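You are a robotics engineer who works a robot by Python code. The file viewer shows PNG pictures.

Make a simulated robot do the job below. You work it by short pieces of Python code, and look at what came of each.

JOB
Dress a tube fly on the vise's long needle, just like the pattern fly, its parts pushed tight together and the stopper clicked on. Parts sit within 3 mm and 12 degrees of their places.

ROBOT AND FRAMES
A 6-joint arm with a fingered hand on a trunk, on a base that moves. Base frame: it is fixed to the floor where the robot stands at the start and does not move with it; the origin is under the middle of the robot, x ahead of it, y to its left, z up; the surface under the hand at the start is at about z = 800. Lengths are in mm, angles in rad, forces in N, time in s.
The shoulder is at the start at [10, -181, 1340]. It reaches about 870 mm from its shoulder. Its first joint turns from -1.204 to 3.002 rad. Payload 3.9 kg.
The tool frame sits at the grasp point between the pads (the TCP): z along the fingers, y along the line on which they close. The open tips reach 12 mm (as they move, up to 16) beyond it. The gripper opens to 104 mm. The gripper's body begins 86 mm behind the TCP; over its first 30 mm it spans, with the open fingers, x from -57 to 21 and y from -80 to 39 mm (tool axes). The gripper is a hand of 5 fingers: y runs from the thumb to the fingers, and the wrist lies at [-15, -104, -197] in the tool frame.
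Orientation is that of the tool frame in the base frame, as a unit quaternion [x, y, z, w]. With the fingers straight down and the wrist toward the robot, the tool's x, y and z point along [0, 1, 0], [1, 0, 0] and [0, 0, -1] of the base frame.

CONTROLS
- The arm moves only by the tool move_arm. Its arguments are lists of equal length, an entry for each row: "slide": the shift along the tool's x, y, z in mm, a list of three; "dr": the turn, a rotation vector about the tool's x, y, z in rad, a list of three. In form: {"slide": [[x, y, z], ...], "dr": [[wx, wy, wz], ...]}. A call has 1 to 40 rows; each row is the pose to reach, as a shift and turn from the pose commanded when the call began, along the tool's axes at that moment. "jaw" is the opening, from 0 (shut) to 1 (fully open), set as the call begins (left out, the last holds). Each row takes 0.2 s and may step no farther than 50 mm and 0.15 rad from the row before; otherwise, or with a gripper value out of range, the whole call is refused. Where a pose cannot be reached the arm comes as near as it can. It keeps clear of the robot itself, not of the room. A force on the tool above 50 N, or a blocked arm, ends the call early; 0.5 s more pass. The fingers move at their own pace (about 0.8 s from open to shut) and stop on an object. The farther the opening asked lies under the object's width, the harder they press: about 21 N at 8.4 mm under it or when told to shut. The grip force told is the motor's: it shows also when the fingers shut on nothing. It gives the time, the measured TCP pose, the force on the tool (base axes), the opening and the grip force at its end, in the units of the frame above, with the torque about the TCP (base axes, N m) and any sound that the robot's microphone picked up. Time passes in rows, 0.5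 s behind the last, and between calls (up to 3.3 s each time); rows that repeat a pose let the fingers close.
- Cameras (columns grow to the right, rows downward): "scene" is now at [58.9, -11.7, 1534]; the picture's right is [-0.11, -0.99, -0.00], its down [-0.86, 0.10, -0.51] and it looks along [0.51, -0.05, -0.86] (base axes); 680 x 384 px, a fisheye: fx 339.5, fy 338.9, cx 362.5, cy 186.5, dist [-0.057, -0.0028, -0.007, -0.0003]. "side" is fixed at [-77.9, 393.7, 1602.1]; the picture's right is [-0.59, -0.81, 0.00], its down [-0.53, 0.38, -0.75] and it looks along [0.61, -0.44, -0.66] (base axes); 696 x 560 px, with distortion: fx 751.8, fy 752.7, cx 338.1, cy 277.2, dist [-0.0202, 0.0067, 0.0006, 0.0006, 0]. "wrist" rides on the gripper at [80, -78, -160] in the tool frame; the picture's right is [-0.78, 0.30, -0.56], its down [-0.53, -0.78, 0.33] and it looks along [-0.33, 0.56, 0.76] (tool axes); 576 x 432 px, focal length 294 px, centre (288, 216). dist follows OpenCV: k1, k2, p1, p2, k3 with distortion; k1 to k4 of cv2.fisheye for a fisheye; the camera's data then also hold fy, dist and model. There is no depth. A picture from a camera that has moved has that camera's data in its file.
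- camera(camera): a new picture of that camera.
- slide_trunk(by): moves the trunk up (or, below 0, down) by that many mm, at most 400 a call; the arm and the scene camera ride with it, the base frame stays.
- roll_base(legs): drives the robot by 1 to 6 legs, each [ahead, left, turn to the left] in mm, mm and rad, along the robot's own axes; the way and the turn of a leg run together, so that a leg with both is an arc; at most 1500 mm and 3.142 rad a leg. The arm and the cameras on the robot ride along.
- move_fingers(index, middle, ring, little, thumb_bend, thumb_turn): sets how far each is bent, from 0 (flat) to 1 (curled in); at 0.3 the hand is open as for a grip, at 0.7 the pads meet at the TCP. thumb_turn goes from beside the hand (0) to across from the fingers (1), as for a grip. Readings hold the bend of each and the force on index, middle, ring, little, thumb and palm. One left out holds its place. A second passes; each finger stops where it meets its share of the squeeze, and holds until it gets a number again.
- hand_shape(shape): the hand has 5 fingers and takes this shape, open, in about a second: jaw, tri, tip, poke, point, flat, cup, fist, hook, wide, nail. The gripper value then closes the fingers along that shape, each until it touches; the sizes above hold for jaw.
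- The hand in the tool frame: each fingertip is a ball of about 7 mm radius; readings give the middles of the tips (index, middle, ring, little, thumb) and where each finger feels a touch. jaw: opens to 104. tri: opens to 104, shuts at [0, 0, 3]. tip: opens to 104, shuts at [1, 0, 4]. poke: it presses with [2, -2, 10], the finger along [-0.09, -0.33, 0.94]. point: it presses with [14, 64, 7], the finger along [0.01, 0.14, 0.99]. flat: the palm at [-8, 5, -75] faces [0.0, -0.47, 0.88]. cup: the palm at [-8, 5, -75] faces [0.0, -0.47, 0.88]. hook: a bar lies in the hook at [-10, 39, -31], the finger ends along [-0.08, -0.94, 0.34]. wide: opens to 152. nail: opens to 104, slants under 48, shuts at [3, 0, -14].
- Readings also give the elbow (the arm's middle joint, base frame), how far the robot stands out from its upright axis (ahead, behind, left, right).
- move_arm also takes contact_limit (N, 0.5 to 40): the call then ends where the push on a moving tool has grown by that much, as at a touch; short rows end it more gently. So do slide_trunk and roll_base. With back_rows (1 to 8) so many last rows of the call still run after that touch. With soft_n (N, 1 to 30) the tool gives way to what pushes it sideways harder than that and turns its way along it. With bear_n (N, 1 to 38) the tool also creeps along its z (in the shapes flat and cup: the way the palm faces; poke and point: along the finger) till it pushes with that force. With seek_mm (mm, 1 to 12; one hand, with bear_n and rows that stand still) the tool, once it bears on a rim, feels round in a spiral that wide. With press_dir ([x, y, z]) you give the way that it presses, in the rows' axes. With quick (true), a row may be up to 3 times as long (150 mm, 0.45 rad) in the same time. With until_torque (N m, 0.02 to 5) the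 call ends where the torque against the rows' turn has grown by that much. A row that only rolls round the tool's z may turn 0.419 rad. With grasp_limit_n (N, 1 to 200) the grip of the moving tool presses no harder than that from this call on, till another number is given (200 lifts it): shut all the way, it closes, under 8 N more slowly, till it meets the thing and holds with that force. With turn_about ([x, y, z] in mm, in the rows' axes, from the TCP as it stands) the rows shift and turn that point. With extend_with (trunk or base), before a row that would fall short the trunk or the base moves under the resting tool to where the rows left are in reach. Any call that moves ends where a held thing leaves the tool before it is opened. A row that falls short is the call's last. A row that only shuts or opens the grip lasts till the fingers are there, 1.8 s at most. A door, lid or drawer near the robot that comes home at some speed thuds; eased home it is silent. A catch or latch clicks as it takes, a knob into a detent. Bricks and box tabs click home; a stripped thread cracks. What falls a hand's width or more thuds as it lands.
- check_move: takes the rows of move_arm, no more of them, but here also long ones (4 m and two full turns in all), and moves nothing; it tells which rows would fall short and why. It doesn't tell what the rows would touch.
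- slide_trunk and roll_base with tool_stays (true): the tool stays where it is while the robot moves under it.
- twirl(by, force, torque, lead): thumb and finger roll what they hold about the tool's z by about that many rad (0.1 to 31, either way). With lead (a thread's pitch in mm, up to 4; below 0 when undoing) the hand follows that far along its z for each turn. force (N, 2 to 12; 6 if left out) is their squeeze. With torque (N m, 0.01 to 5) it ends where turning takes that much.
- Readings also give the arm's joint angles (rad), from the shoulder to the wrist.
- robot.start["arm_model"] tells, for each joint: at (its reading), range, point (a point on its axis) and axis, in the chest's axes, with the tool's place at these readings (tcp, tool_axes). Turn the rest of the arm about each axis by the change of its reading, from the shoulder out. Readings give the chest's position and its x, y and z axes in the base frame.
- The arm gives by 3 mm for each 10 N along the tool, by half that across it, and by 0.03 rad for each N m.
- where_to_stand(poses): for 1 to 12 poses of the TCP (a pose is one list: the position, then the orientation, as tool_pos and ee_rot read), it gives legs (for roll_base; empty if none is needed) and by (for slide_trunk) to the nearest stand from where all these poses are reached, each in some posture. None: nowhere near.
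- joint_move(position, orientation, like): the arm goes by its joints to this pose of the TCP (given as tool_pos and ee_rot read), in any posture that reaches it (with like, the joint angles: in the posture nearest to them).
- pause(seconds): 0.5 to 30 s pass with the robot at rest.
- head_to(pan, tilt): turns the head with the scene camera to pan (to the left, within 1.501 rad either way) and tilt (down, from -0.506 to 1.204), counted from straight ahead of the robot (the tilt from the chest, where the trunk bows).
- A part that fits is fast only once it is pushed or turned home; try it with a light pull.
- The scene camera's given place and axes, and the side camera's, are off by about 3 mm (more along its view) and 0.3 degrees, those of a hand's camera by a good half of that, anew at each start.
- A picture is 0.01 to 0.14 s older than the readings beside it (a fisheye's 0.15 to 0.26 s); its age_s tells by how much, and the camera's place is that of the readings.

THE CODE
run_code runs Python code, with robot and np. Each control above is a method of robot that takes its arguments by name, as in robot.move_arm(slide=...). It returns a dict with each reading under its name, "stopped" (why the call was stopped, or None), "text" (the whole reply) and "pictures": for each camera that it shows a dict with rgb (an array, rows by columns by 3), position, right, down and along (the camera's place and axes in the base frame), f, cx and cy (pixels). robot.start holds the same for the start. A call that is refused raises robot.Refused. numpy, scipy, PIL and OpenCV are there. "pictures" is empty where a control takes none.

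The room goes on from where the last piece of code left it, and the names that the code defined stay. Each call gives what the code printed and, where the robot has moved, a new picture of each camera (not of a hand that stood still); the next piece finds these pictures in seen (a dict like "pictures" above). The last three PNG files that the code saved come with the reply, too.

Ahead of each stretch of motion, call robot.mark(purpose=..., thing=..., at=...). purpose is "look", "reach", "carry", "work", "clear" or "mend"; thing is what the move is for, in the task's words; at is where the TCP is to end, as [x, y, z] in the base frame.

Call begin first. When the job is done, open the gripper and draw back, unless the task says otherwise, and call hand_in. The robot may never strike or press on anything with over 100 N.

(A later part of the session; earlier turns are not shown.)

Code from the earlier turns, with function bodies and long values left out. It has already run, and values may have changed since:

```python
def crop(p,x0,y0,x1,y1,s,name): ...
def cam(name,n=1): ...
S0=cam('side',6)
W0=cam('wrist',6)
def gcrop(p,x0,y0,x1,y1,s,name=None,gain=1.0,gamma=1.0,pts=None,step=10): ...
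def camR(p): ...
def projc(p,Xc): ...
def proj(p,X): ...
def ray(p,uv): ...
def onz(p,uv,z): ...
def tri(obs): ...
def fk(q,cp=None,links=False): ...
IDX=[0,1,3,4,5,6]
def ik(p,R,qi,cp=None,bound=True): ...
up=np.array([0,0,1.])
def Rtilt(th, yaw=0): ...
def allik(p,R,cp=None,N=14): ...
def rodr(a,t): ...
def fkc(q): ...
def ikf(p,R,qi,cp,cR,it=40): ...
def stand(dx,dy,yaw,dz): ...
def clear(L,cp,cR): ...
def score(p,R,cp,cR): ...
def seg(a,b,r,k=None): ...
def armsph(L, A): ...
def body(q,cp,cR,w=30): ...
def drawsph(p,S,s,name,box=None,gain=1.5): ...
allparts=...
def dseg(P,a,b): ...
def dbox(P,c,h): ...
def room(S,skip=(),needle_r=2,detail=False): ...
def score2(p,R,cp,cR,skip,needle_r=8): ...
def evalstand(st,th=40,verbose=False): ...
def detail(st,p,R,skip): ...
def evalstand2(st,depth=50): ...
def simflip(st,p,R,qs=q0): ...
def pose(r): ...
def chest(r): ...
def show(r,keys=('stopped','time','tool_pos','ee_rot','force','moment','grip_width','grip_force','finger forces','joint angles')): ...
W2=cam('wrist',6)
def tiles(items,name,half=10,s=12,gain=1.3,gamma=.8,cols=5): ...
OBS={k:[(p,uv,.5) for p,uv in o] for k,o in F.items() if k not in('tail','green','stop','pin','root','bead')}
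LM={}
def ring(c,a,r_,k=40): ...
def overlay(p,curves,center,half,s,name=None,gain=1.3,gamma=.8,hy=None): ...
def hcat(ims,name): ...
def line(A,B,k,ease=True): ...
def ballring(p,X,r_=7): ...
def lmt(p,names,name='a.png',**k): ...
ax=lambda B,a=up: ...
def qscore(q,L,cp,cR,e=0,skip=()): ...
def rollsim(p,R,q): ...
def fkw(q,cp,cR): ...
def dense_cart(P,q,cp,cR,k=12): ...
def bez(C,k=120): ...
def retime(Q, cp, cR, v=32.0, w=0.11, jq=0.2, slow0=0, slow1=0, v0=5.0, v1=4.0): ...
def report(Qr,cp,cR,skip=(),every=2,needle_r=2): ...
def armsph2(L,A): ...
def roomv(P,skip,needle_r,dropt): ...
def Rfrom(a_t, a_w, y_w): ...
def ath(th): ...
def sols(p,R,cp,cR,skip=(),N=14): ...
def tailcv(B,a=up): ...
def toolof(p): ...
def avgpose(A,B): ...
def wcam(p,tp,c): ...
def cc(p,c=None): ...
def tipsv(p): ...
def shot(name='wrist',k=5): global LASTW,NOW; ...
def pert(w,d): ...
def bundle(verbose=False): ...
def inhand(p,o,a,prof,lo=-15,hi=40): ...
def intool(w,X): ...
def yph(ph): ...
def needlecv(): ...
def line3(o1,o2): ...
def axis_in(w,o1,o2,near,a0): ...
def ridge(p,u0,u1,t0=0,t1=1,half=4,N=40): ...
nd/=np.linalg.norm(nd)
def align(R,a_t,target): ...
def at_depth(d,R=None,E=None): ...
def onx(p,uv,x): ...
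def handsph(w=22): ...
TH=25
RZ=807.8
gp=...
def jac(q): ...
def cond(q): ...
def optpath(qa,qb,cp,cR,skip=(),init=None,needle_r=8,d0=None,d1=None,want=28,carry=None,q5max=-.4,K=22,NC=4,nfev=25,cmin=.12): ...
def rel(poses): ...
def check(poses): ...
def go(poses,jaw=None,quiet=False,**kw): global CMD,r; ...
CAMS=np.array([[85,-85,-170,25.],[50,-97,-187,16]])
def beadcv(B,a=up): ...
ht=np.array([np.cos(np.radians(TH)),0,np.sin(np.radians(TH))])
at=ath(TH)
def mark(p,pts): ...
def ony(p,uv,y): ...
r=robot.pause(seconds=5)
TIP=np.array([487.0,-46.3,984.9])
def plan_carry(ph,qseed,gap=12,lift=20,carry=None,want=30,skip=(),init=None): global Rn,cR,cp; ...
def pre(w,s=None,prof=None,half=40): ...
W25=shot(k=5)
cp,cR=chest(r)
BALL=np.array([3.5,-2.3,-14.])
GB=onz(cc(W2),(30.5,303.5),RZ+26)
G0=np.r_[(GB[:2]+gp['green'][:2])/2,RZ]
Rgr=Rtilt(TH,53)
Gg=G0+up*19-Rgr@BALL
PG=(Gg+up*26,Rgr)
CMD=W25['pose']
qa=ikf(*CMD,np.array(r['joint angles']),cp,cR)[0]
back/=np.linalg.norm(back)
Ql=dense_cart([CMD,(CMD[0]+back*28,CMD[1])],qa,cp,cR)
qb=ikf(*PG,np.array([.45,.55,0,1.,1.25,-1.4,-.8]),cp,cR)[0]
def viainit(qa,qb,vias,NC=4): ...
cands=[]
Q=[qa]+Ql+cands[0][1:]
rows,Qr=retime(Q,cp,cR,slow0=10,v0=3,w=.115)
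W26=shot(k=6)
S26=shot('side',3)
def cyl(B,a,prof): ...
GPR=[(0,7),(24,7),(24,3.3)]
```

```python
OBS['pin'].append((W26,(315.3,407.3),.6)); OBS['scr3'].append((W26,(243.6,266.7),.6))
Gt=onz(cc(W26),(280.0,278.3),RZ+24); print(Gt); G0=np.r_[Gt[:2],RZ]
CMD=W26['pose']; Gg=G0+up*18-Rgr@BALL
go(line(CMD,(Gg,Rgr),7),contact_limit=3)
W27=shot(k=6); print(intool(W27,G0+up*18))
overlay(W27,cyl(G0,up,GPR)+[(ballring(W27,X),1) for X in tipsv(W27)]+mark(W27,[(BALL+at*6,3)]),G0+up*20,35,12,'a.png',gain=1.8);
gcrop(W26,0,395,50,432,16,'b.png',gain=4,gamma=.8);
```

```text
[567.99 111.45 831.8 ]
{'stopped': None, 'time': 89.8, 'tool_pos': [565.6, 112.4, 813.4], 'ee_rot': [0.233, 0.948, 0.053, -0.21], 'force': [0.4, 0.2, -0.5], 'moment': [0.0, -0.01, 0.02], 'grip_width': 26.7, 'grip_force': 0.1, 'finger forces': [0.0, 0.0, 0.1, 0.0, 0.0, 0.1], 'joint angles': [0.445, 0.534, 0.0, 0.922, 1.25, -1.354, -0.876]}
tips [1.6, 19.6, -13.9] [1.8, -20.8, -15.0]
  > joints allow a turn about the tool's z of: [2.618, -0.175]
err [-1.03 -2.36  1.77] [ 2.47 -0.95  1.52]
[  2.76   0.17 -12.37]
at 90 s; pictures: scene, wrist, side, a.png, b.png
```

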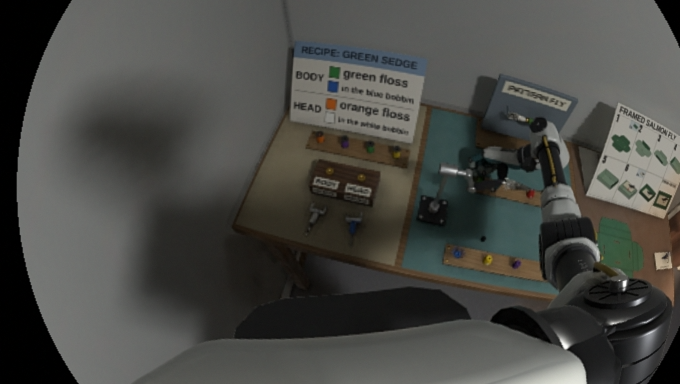

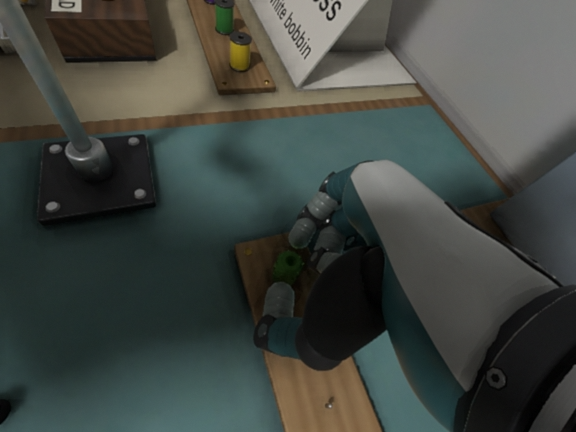

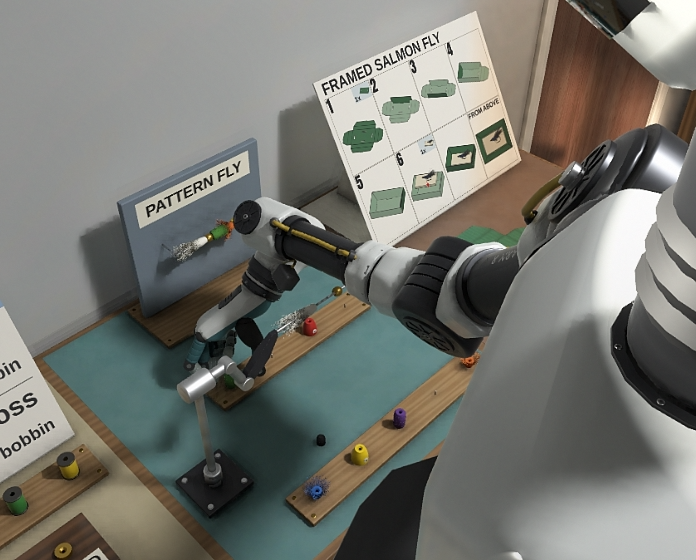

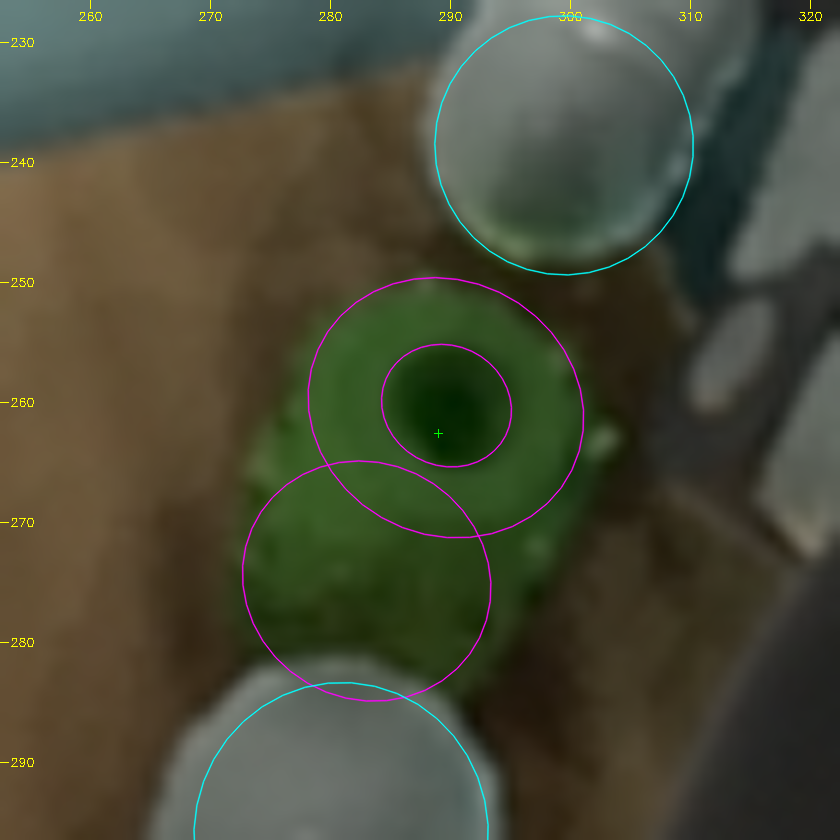

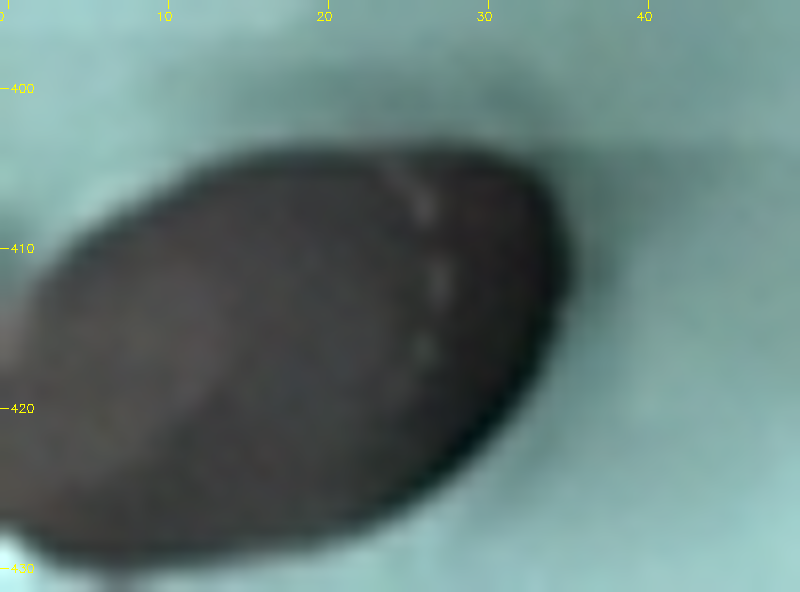

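```python
CMD=W27['pose']; p0,R0=CMD
G=(p0+R0@np.array([0,2.0,0])-up*1.3,R0)
go([G]*7,jaw=0,grasp_limit_n=5)
W28=shot(k=6); print(intool(W28,G0+up*18))
overlay(W28,cyl(G0,up,GPR)+[(ballring(W28,X),1) for X in tipsv(W28)]+mark(W28,[(BALL+at*6,3)]),G0+up*20,35,12,'a.png',gain=1.8);
```

```text
{'stopped': None, 'time': 91.7, 'tool_pos': [565.2, 114.9, 812.1], 'ee_rot': [0.233, 0.948, 0.053, -0.21], 'force': [0.1, -1.4, -0.5], 'moment': [0.01, 0.0, 0.02], 'grip_width': 10.2, 'grip_force': 5.1, 'finger forces': [4.8, 0.0, 0.1, 0.0, 5.8, 0.0], 'joint angles': [0.454, 0.529, 0.0, 0.908, 1.246, -1.353, -0.885]}
tips [4.5, 11.6, -13.8] [3.0, -14.2, -15.0]
  > mean force: [-0.15, -0.57, 0.16]
  > touch: [[1.9, 5.7, -12.9], -, -, -, [1.8, -8.3, -11.5]]
  > joints allow a turn about the tool's z of: [2.618, -0.175]
err [-1.25  0.55 -0.03] [0.69 0.76 0.64]
[  2.73  -2.73 -14.13]
at 92 s; pictures: scene, wrist, side, a.png
```

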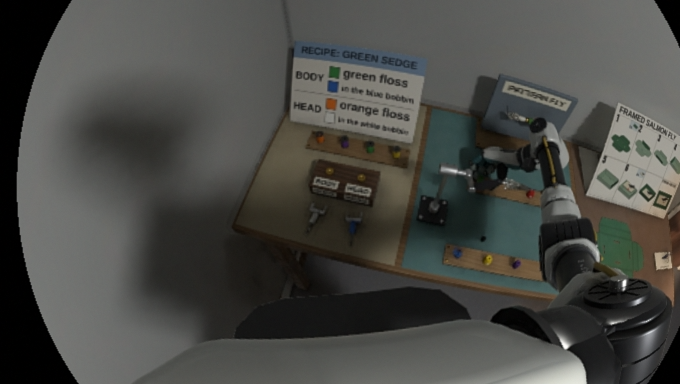

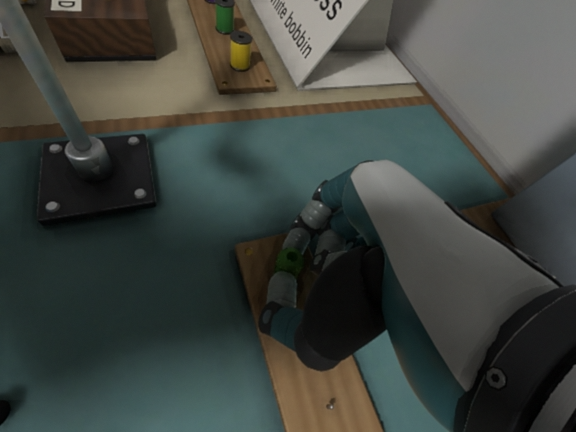

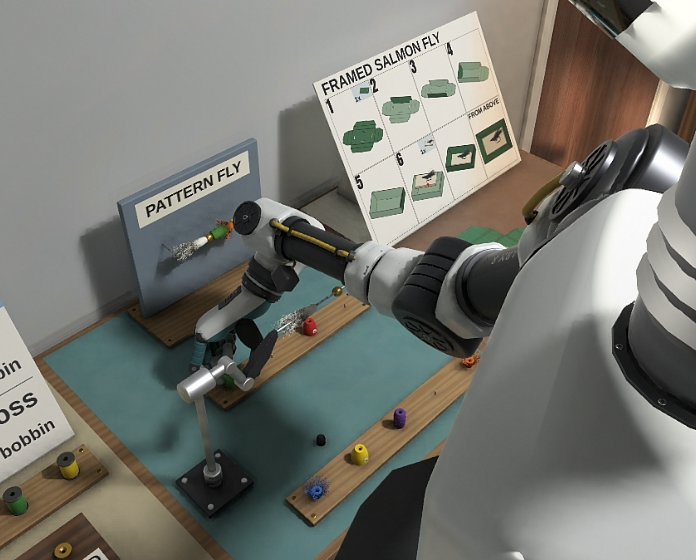

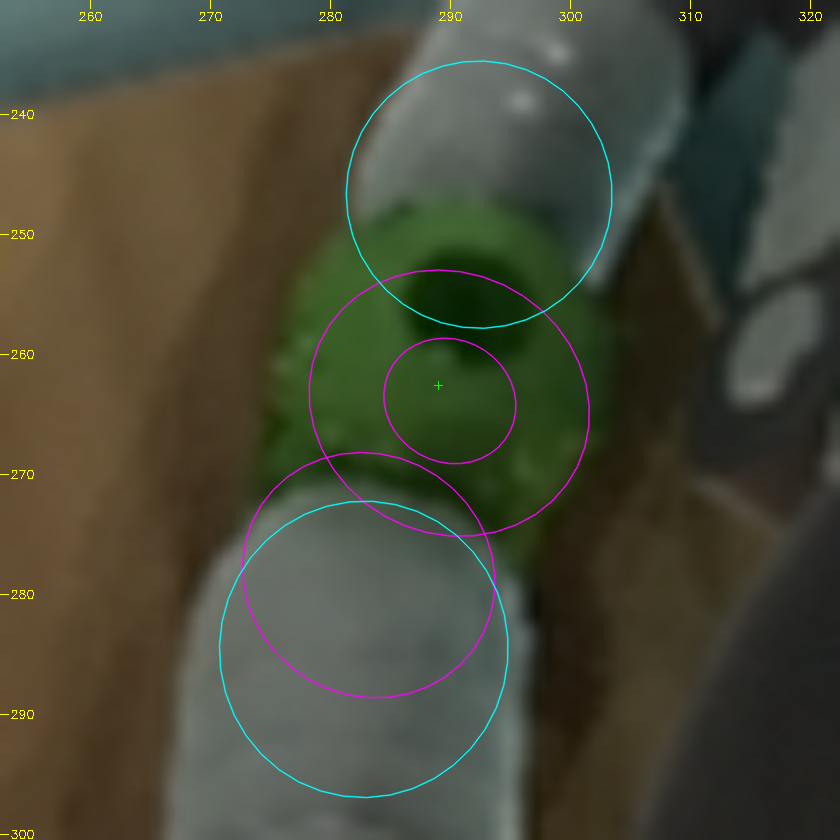

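```python
CMD=W28['pose']; p0,R0=CMD
robot.mark(purpose="carry",thing="green body",at=(TIP+nd*20).tolist())
dy=R0@np.array([0,-1.,0])
go([(p0+up*z+dy,R0) for z in (3,8,15,24,33,41,46)])
W29=shot(k=8); S29=shot('side',5)
O_t=np.array([2.3,-1.3,-13.]); GP2=[(-17,7),(7,7),(7,3.3)]
hcat([overlay(p,*inhand(p,O_t,at,GP2,-17,7),h,s_,gain=1.8) for p,h,s_ in((W29,30,13),(S29,26,15))],'a.png')
```

```text
{'stopped': None, 'time': 93.5, 'tool_pos': [565.5, 113.3, 856.7], 'ee_rot': [0.233, 0.948, 0.053, -0.208], 'force': [0.0, -0.1, 0.2], 'moment': [-0.03, -0.04, -0.04], 'grip_width': 10.2, 'grip_force': 5.1, 'finger forces': [5.2, 0.0, 0.0, 0.0, 5.2, 0.1], 'joint angles': [0.372, 0.592, 0.0, 1.152, 1.288, -1.4, -0.714]}
tips [4.5, 11.6, -13.8] [3.0, -14.2, -15.0]
  > touch: [[3.1, 5.7, -13.0], -, -, -, [1.6, -8.0, -11.8]]
  > joints allow a turn about the tool's z of: [2.793, -0.349]
err [-0.21 -1.35 -1.15] [-1.69 -3.48 -0.6 ]
at 94 s; pictures: scene, wrist, side, a.png
```

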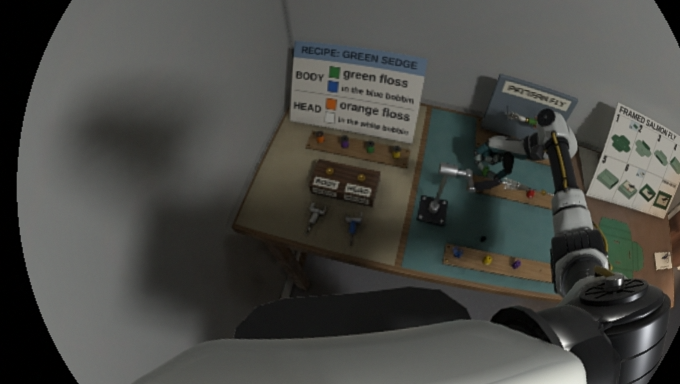

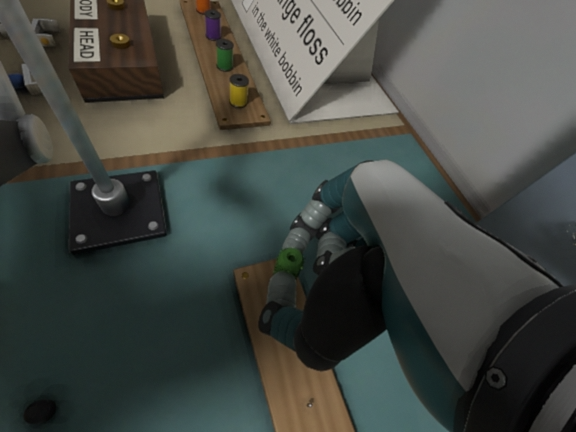

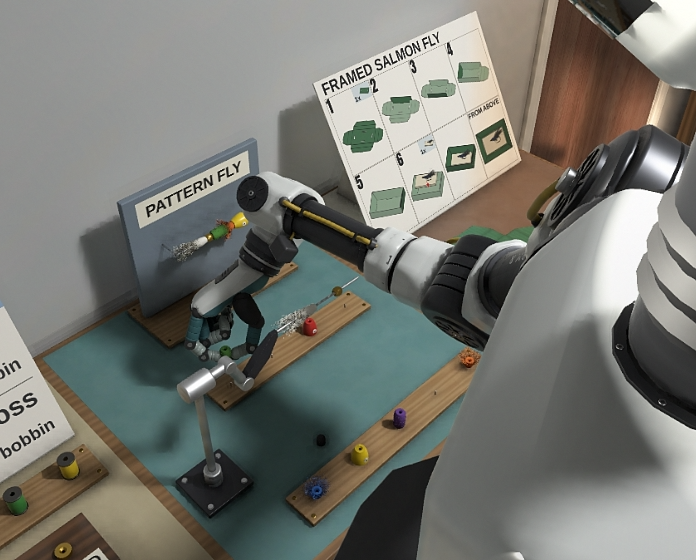

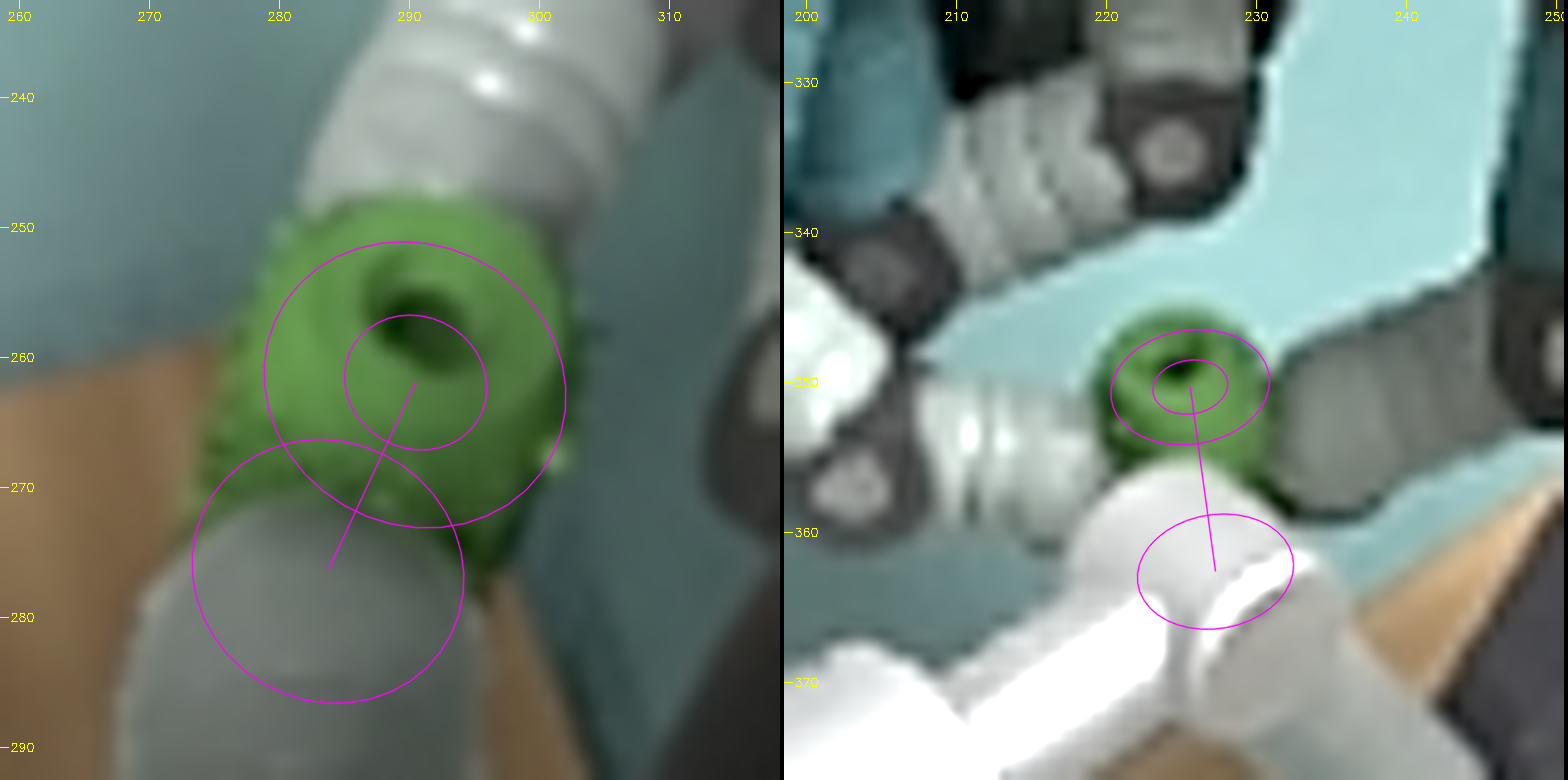

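```python
Xe,e=tri([(cc(W29),(291.3,256.2)),(cc(S29),(224.8,348.4))]); E_t=intool(W29,Xe); print(E_t,e, [intool(W29,X) for X in tipsv(W29)])
print([proj(cc(S29),X) for X in tipsv(W29)])
Cm=np.array([2.1,-1.25,-12.3]); a_t=(E_t-Cm)/np.linalg.norm(E_t-Cm); print(a_t,np.linalg.norm(E_t-Cm),np.degrees(np.arccos(a_t@at)))
a_t=(a_t+at)/np.linalg.norm(a_t+at)
if 'green' in allparts: del allparts['green']
CMD=W29['pose']; cp,cR=chest(r); qa=ikf(*CMD,np.array(r['joint angles']),cp,cR)[0]
GS=np.array([np.r_[Cm-at*12,9]])
rows,Qr=plan_carry(20,np.array([-.35,.4,0,1.8,-1.2,-1.3,.7]),lift=0,carry=GS,want=32,init=viainit(qa,np.array([-.38,.42,0,1.8,-1.1,-1.3,.65]),[(560,100,950),(545,40,1030),(510,-60,1050),(500,-110,1000)]))
```

```text
[  8.21  -0.45 -23.42] [array([-0.4 ,  0.43]), array([-0.22, -0.13])] [array([  4.5,  11.6, -13.8]), array([  3. , -14.2, -15. ])]
[array([216.23, 354.93]), array([235.59, 351.71])]
[ 0.48  0.06 -0.87] 12.710993397275816 5.233874522510807
len 326 straight 259 clear [40 53 63 67 57 49 43 40 37 34 32 32 32 32 32 32 32 32 31 28 18 11] torso 327 cond 0.14
0 [567. 114. 859.] [ 0.38  0.59  1.14  1.28 -1.4  -0.72] torso 396 arm needle 47.3 hand needle 51.7
3 [567. 110. 877.] [ 0.3   0.61  1.34  1.17 -1.38 -0.57] torso 393 arm needle 62.7 hand board 58.4
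6 [569.  76. 921.] [ 0.13  0.71  1.71  0.93 -1.32 -0.25] torso 404 arm needle 80.4 hand needle 57.8
9 [566.  29. 966.] [-0.02  0.81  1.96  0.62 -1.35 -0.01] torso 422 arm needle 104.9 hand needle 43.6
12 [ 555.  -20. 1001.] [-0.16  0.86  2.1   0.27 -1.42  0.15] torso 429 arm needle 120.9 hand needle 36.4
15 [ 535.  -67. 1016.] [-0.33  0.83  2.15 -0.14 -1.44  0.31] torso 410 arm needle 113.3 hand needle 36.6
18 [ 506. -104.  993.] [-0.49  0.66  2.02 -0.69 -1.29  0.55] torso 366 arm needle 83.1 hand needle 36.0
21 [ 498. -100.  982.] [-0.42  0.47  1.86 -1.06 -1.24  0.69] torso 323 arm needle 65.1 hand needle 16.6
24 [495. -82. 982.] [-0.39  0.39  1.86 -1.11 -1.22  0.64] torso 302 arm needle 65.2 hand needle 13.8
25
max steps 22.1 0.11
every row is in reach
at 94 s; pictures: scene, wrist, side
```

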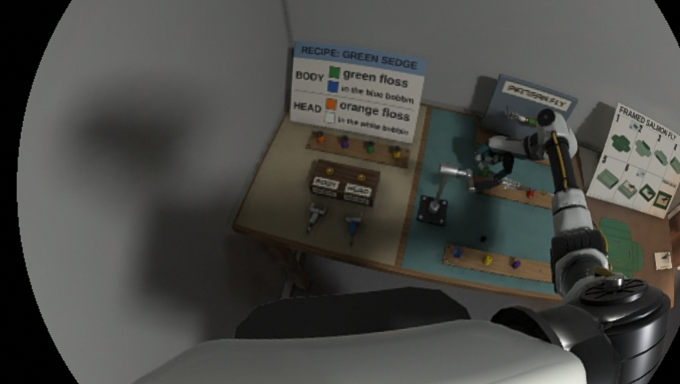

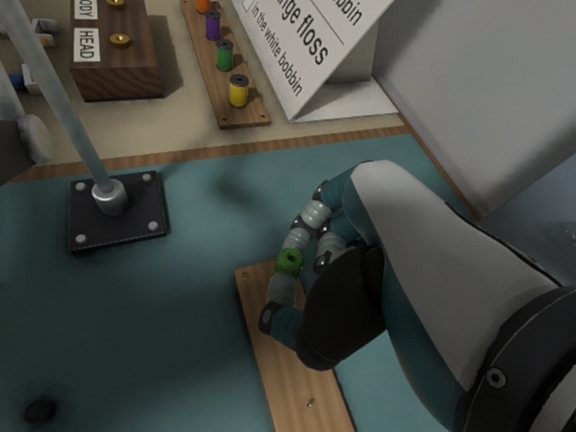

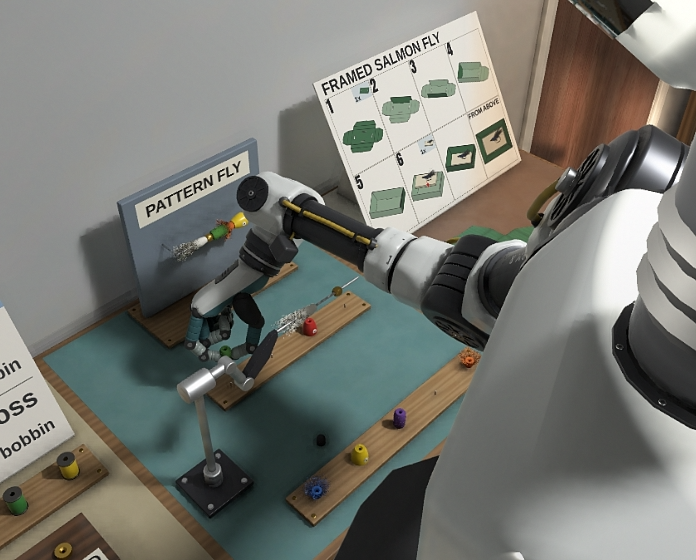

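```python
print(tri([(cc(W2),(30.5,303.5)),(cc(W26),(280,278.3)),(cc(W27),(289.7,260.3))]))
robot.mark(purpose="carry",thing="green body",at=at_depth(55)[0].tolist())
go(rows)
W30=shot(k=8); S30=shot('side',3); pre(W30,S30,[(0,3.3),(0,7),(-24,7)])
```

```text
(array([566.91, 109.61, 836.76]), [array([-0.07,  0.24]), array([0.03, 0.3 ]), array([ 0.32, -0.42])])
{'stopped': None, 'time': 99.7, 'tool_pos': [494.8, -82.8, 981.7], 'ee_rot': [0.601, 0.591, -0.214, 0.494], 'force': [-0.3, -0.6, 0.4], 'moment': [-0.01, 0.0, 0.0], 'grip_width': 10.1, 'grip_force': 5.1, 'finger forces': [4.9, 0.1, 0.0, 0.0, 4.8, 0.0], 'joint angles': [-0.387, 0.389, 0.0, 1.866, -1.114, -1.227, 0.634]}
tips [4.5, 11.6, -13.8] [3.0, -14.2, -15.0]
  > touch: [[3.4, 5.9, -13.0], -, -, -, [2.0, -8.0, -13.1]]
  > joints allow a turn about the tool's z of: [1.745, -1.92]
err [-0.51 -0.83 -0.37] [-0.04  1.92  1.15]
tip from entry [  5.62   1.06 -10.54] along 11.970236744582055 lateral [0.21 0.69 0.13]
at 100 s; pictures: scene, wrist, side, a.png
```

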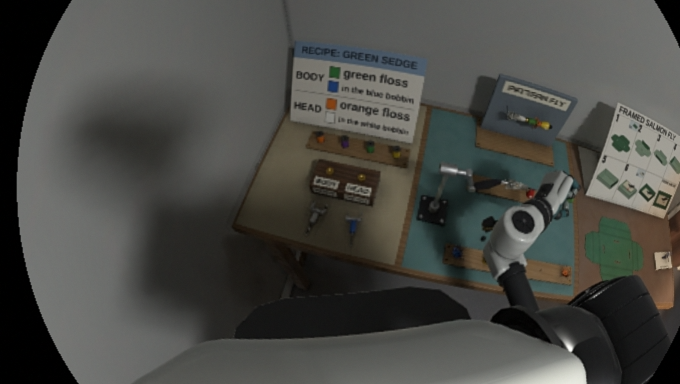

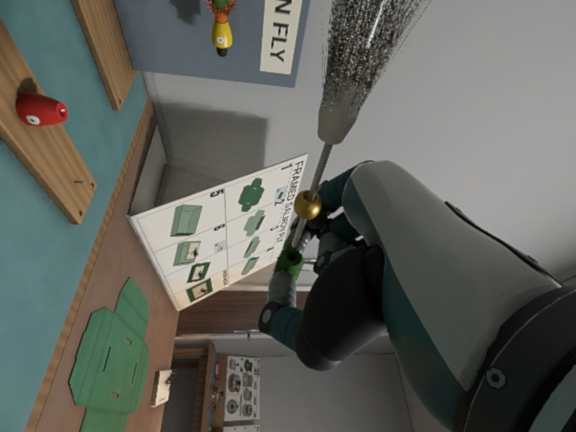

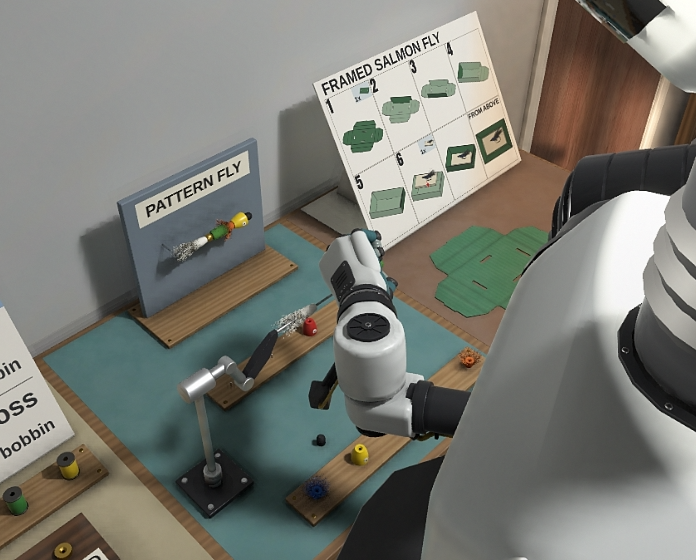

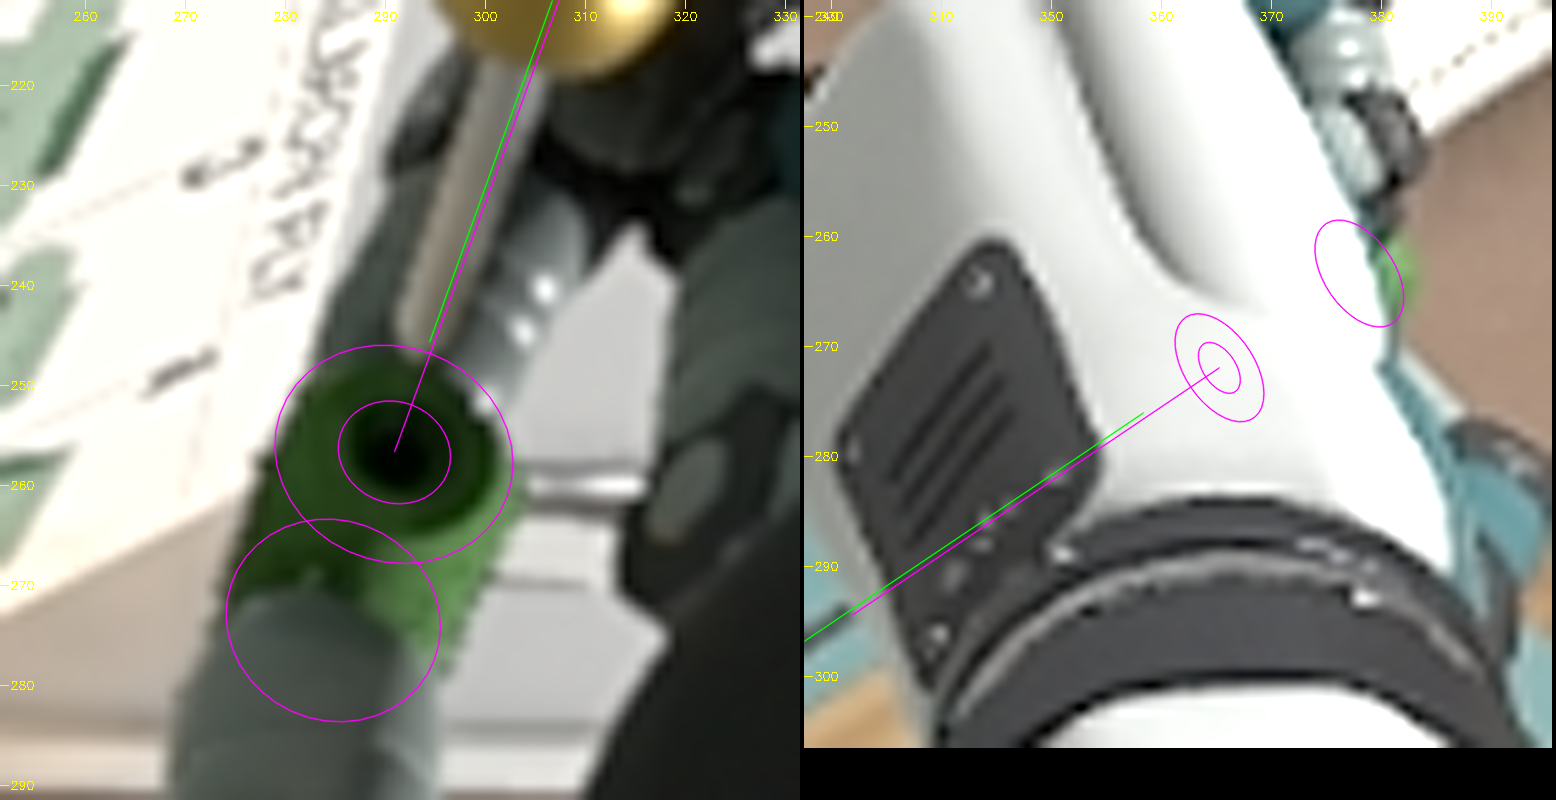

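```python
CMD=W30['pose']; p0,R0=CMD; cp,cR=chest(r); q=ikf(*CMD,np.array(r['joint angles']),cp,cR)[0]
for d in (45,82):
    q,e,mg,L=ikf(p0-nd*d,R0,q,cp,cR); H,Ar=body(q,cp,cR,10); print(d,q[IDX],round(clear(L,cp,cR)),room(H,detail=True),room(Ar))
robot.mark(purpose="work",thing="green body onto the needle",at=(p0-nd*80).tolist())
dz=R0@(ht*.4+np.array([0,.5,0]))
go([(p0-nd*d+dz,R0) for d in (3.5,7,10,12.5,15,17.5,20.5,24,28,32,36,40,44)],contact_limit=2.5)
W31=shot(k=6); pre(W31)
```

```text
45 [-0.32  0.22  1.85 -1.23 -1.18  0.55] 253 {'vise': 32.8, 'needle': 2.4, 'board': 198.3, 'instr': 307.8, 'table': 128.4, 'parts': 100.5} 58.7
82 [-0.27  0.09  1.83 -1.34 -1.15  0.51] 211 {'vise': 10.6, 'needle': 2.2, 'board': 198.5, 'instr': 336.6, 'table': 128.5, 'parts': 109.6} 61.8
{'stopped': None, 'time': 102.8, 'tool_pos': [488.1, -39.6, 981.5], 'ee_rot': [0.601, 0.591, -0.214, 0.494], 'force': [-0.9, -1.1, -1.2], 'moment': [0.0, -0.02, -0.01], 'grip_width': 10.0, 'grip_force': 5.4, 'finger forces': [4.5, 0.0, 0.0, 0.0, 5.6, 0.0], 'joint angles': [-0.318, 0.222, 0.0, 1.855, -1.239, -1.185, 0.548]}
tips [3.7, 12.1, -13.0] [2.4, -13.8, -15.3]
  > touch: [[1.6, 6.2, -12.5], -, -, -, [1.8, -8.4, -13.6]]
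  > joints allow a turn about the tool's z of: [1.745, -1.745]
err [ 0.21 -1.06 -0.54] [-0.74  0.69  0.62]
tip from entry [-14.49  -1.06  28.05] along -31.58953346024737 lateral [-0.21 -0.07 -0.11]
at 103 s; pictures: scene, wrist, side, a.png
```

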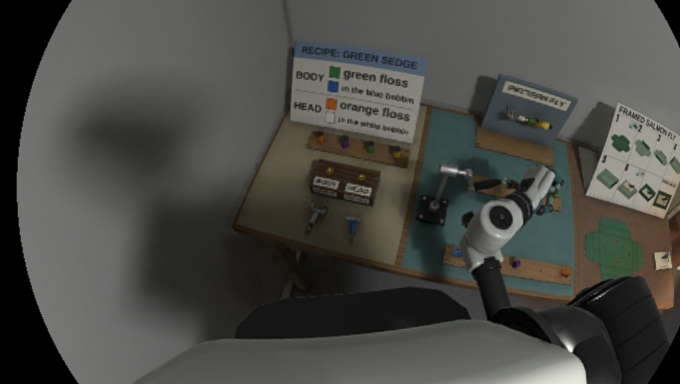

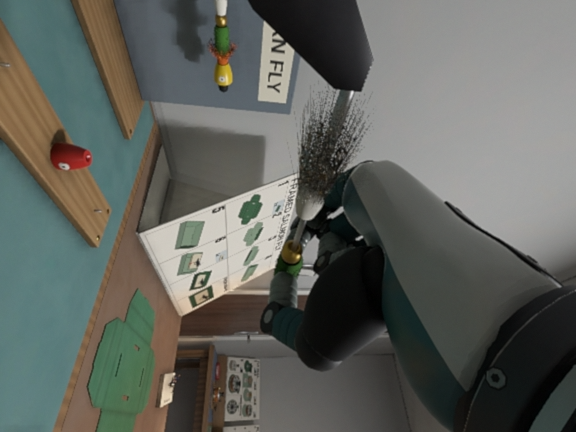

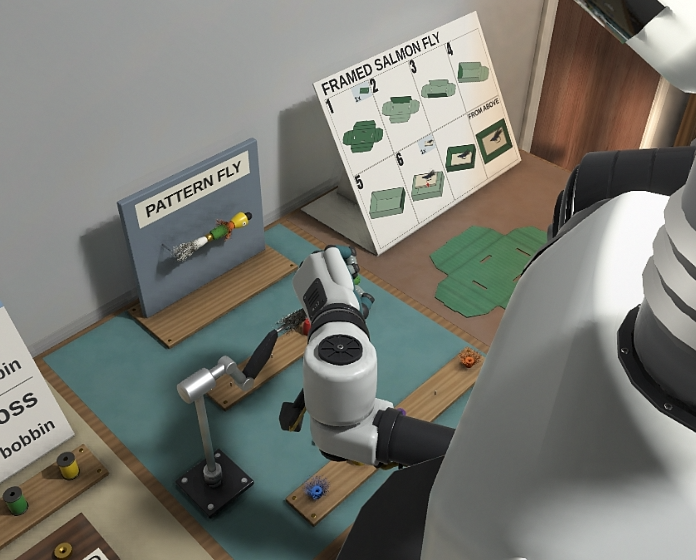

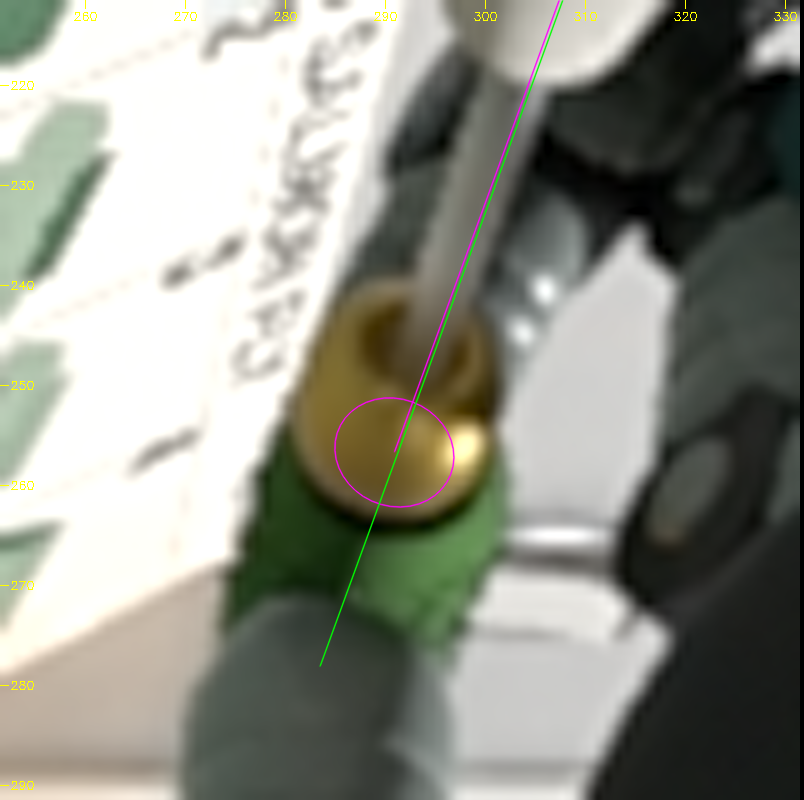

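```python
CMD=W31['pose']; p0,R0=CMD; dz=np.array([-.4,0,-.6])
go([(p0-nd*d+dz,R0) for d in (4,9,14,19,23,26)],contact_limit=3)
W32=shot(k=5); pre(W32)
cp,cR=chest(r)
O0=np.r_[LM['orange'][:2],RZ]
for psi in (-85,-75,-65,45,55):
    R=Rtilt(TH,psi); p=O0+up*9-R@BALL; o=sols(p,R,cp,cR,('orange',),6)
    if not o: print(psi,'none'); continue
    for dz_ in (0,25):
        q=ikf(p+up*dz_,R,o[0][1],cp,cR)[0]; H,Ar=body(q,cp,cR,24); a=room(Ar,('orange',),7,True); h=room(H,('orange','table'),7,True)
        print(psi,dz_,q[IDX],round(cond(q),2),{k:v for k,v in a.items() if v<60},{k:v for k,v in h.items() if v<60})
hcat([overlay(p,cyl(O0,up,[(0,5),(10,6),(10,3)]),O0+up*8,h,s_,gain=1.3) for p,h,s_ in((W0,20,16),(S0,20,16))],'b.png')
```

```text
{'stopped': None, 'time': 104.5, 'tool_pos': [483.7, -13.7, 982.4], 'ee_rot': [0.601, 0.59, -0.214, 0.495], 'force': [-0.7, -0.6, -0.6], 'moment': [-0.01, 0.02, 0.01], 'grip_width': 10.1, 'grip_force': 4.7, 'finger forces': [5.1, 0.0, 0.0, 0.1, 5.1, 0.0], 'joint angles': [-0.283, 0.124, 0.0, 1.84, -1.318, -1.161, 0.518]}
tips [3.7, 12.1, -13.0] [2.4, -13.8, -15.3]
  > touch: [[1.7, 6.4, -12.0], -, -, -, [0.9, -7.3, -13.3]]
  > joints allow a turn about the tool's z of: [1.571, -1.745]
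err [ 0.21 -0.38  0.78] [-2.38 -0.82 -0.61]
tip from entry [-26.2   -2.08  51.79] along -58.07830484944947 lateral [ 0.06 -0.25  0.02]
-85 0 [-0.81  0.71  1.74 -0.31 -1.04  2.68] -0.33 {} {}
-85 25 [-0.9   0.82  1.84 -0.25 -1.1   2.76] -0.25 {} {}
-75 0 [-0.89  0.77  1.72 -0.38 -0.87  2.7 ] -0.3 {} {}
-75 25 [-1.    0.9   1.81 -0.34 -0.93  2.81] -0.22 {} {}
-65 0 [-0.96  0.84  1.66 -0.5  -0.7   2.77] -0.24 {} {}
-65 25 [-1.1   1.    1.76 -0.48 -0.77  2.93] -0.17 {} {}
45 0 [-0.38  1.09  0.96  2.25 -1.17 -1.35] -0.16 {} {}
45 25 [-0.52  1.19  1.07  2.41 -1.1  -1.36] -0.16 {} {}
55 0 [-0.24  1.04  0.88  2.06 -1.34 -1.43] -0.14 {} {}
55 25 [-0.38  1.14  1.01  2.21 -1.28 -1.4 ] -0.15 {} {}
at 104 s; pictures: scene, wrist, side, a.png, b.png
```

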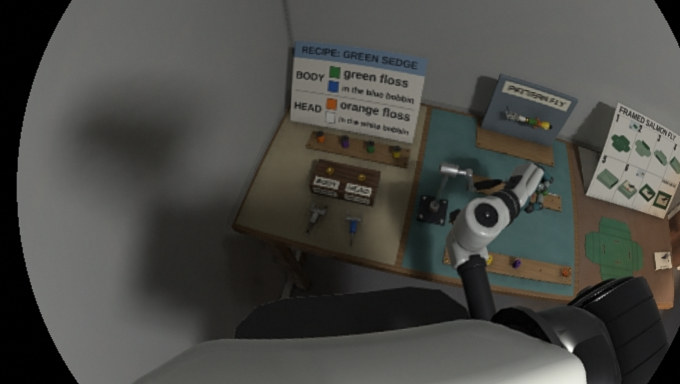

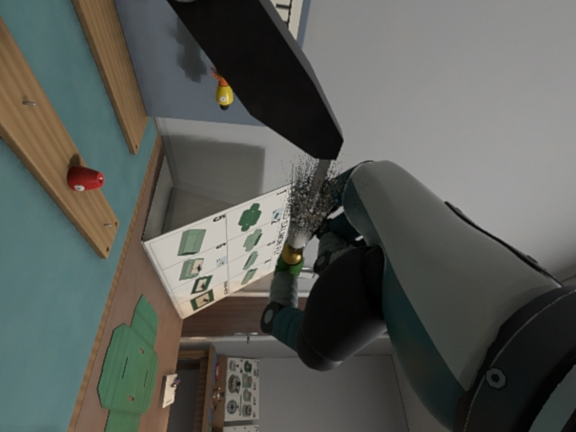

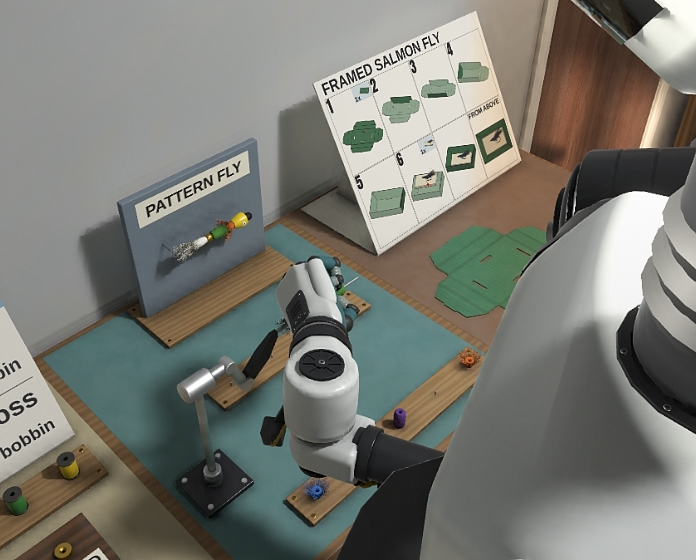

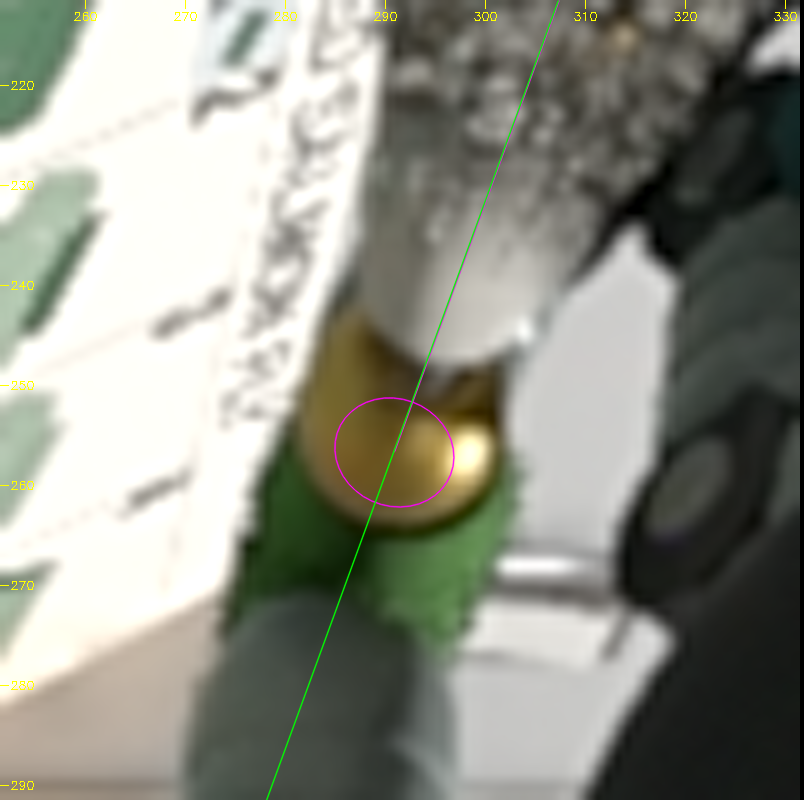

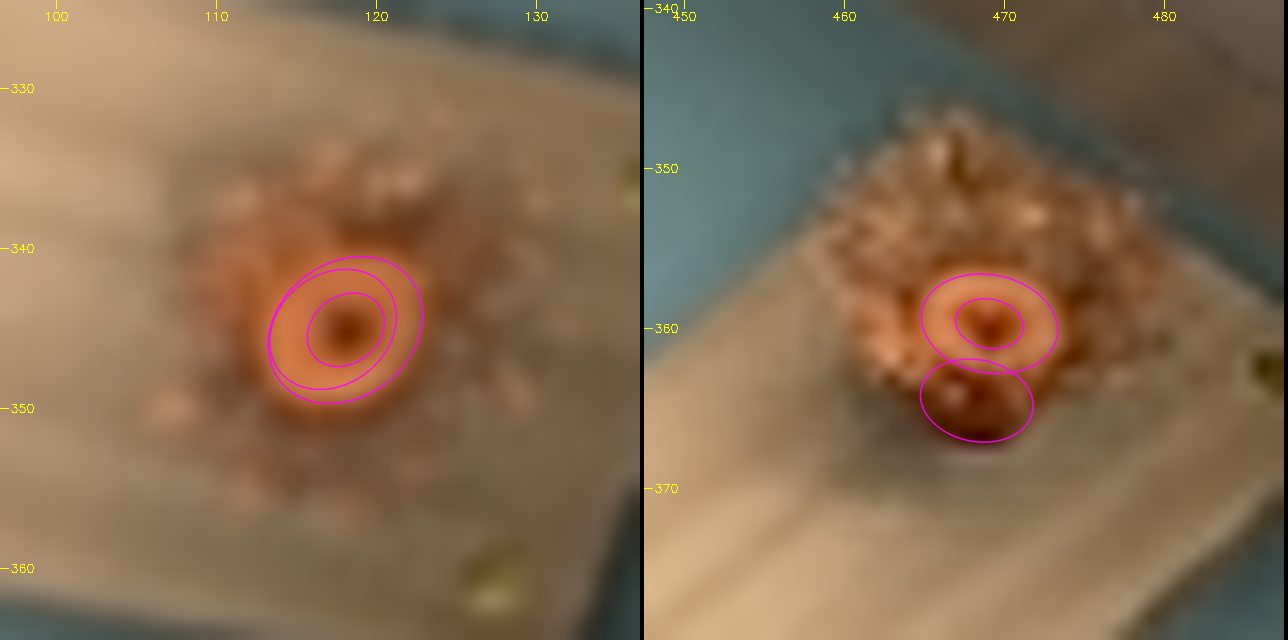

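```python
def release_and_go(PG,qseed,skip,jaw,thing,nextthing,G,backd=28,run=True,init=None,want=32):
    global rows,Qr,cp,cR
    cp,cR=chest(r); qa=ikf(*CMD,np.array(r['joint angles']),cp,cR)[0]
    back=-CMD[1]@ht*.9+nd*.35; back/=np.linalg.norm(back)
    Ql=dense_cart([CMD,(CMD[0]+back*backd,CMD[1])],qa,cp,cR)
    qb=ikf(*PG,qseed,cp,cR)[0]
    Q=[qa]+Ql+optpath(Ql[-1],qb,cp,cR,skip=skip,want=want,d0=back,d1=-up,nfev=35,carry=CAMS,K=26,init=init,needle_r=11)[1:]
    rows,Qr=retime(Q,cp,cR,slow0=10,v0=3,w=.115); report(Qr,cp,cR,skip,every=3,needle_r=8); print(len(rows)); check(rows[:40])
    return back
BALL=np.array([3.5,-1.6,-14.2])
Ro=Rtilt(TH,-78); Go=O0+up*8.5-Ro@BALL; CMD=W32['pose']
back=release_and_go((Go+up*24,Ro),np.array([-.95,.85,0,1.8,-.33,-.95,2.78]),('orange',),.25,'','',Go)
```

```text
len 283 straight 251 clear [13 22 27 31 32 32 32 32 33 36 41 45 50 55 62 70 72 73 73 66 58 51 44 37 30 24] torso 238 cond 0.23
0 [483. -14. 985.] [-0.28  0.14  1.85 -1.3  -1.17  0.52] torso 228 arm vise 60.5 hand needle 1.2
3 [481. -19. 994.] [-0.3   0.15  1.88 -1.28 -1.18  0.49] torso 232 arm vise 67.0 hand needle 5.3
6 [ 472.  -34. 1018.] [-0.34  0.21  2.   -1.19 -1.25  0.55] torso 247 arm vise 91.5 hand needle 27.0
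9 [ 451.  -67. 1011.] [-0.45  0.35  2.1  -1.04 -1.4   0.91] torso 284 arm needle 116.4 hand needle 34.6
12 [ 435. -101.  969.] [-0.6   0.5   2.1  -0.83 -1.48  1.39] torso 319 arm needle 119.6 hand needle 48.0
15 [ 424. -135.  915.] [-0.74  0.65  2.03 -0.62 -1.42  1.91] torso 358 arm needle 120.7 hand needle 75.1
18 [ 412. -168.  866.] [-0.88  0.79  1.93 -0.43 -1.25  2.4 ] torso 394 arm needle 135.1 hand table 60.6
21 [ 406. -183.  834.] [-0.96  0.86  1.85 -0.33 -1.05  2.72] torso 420 arm table 125.6 hand table 35.7
23 [ 406. -184.  826.] [-0.96  0.87  1.82 -0.31 -0.98  2.78] torso 425 arm table 119.9 hand table 29.9
24
max steps 21.6 0.112
every row is in reach
at 104 s; pictures: scene, wrist, side
```

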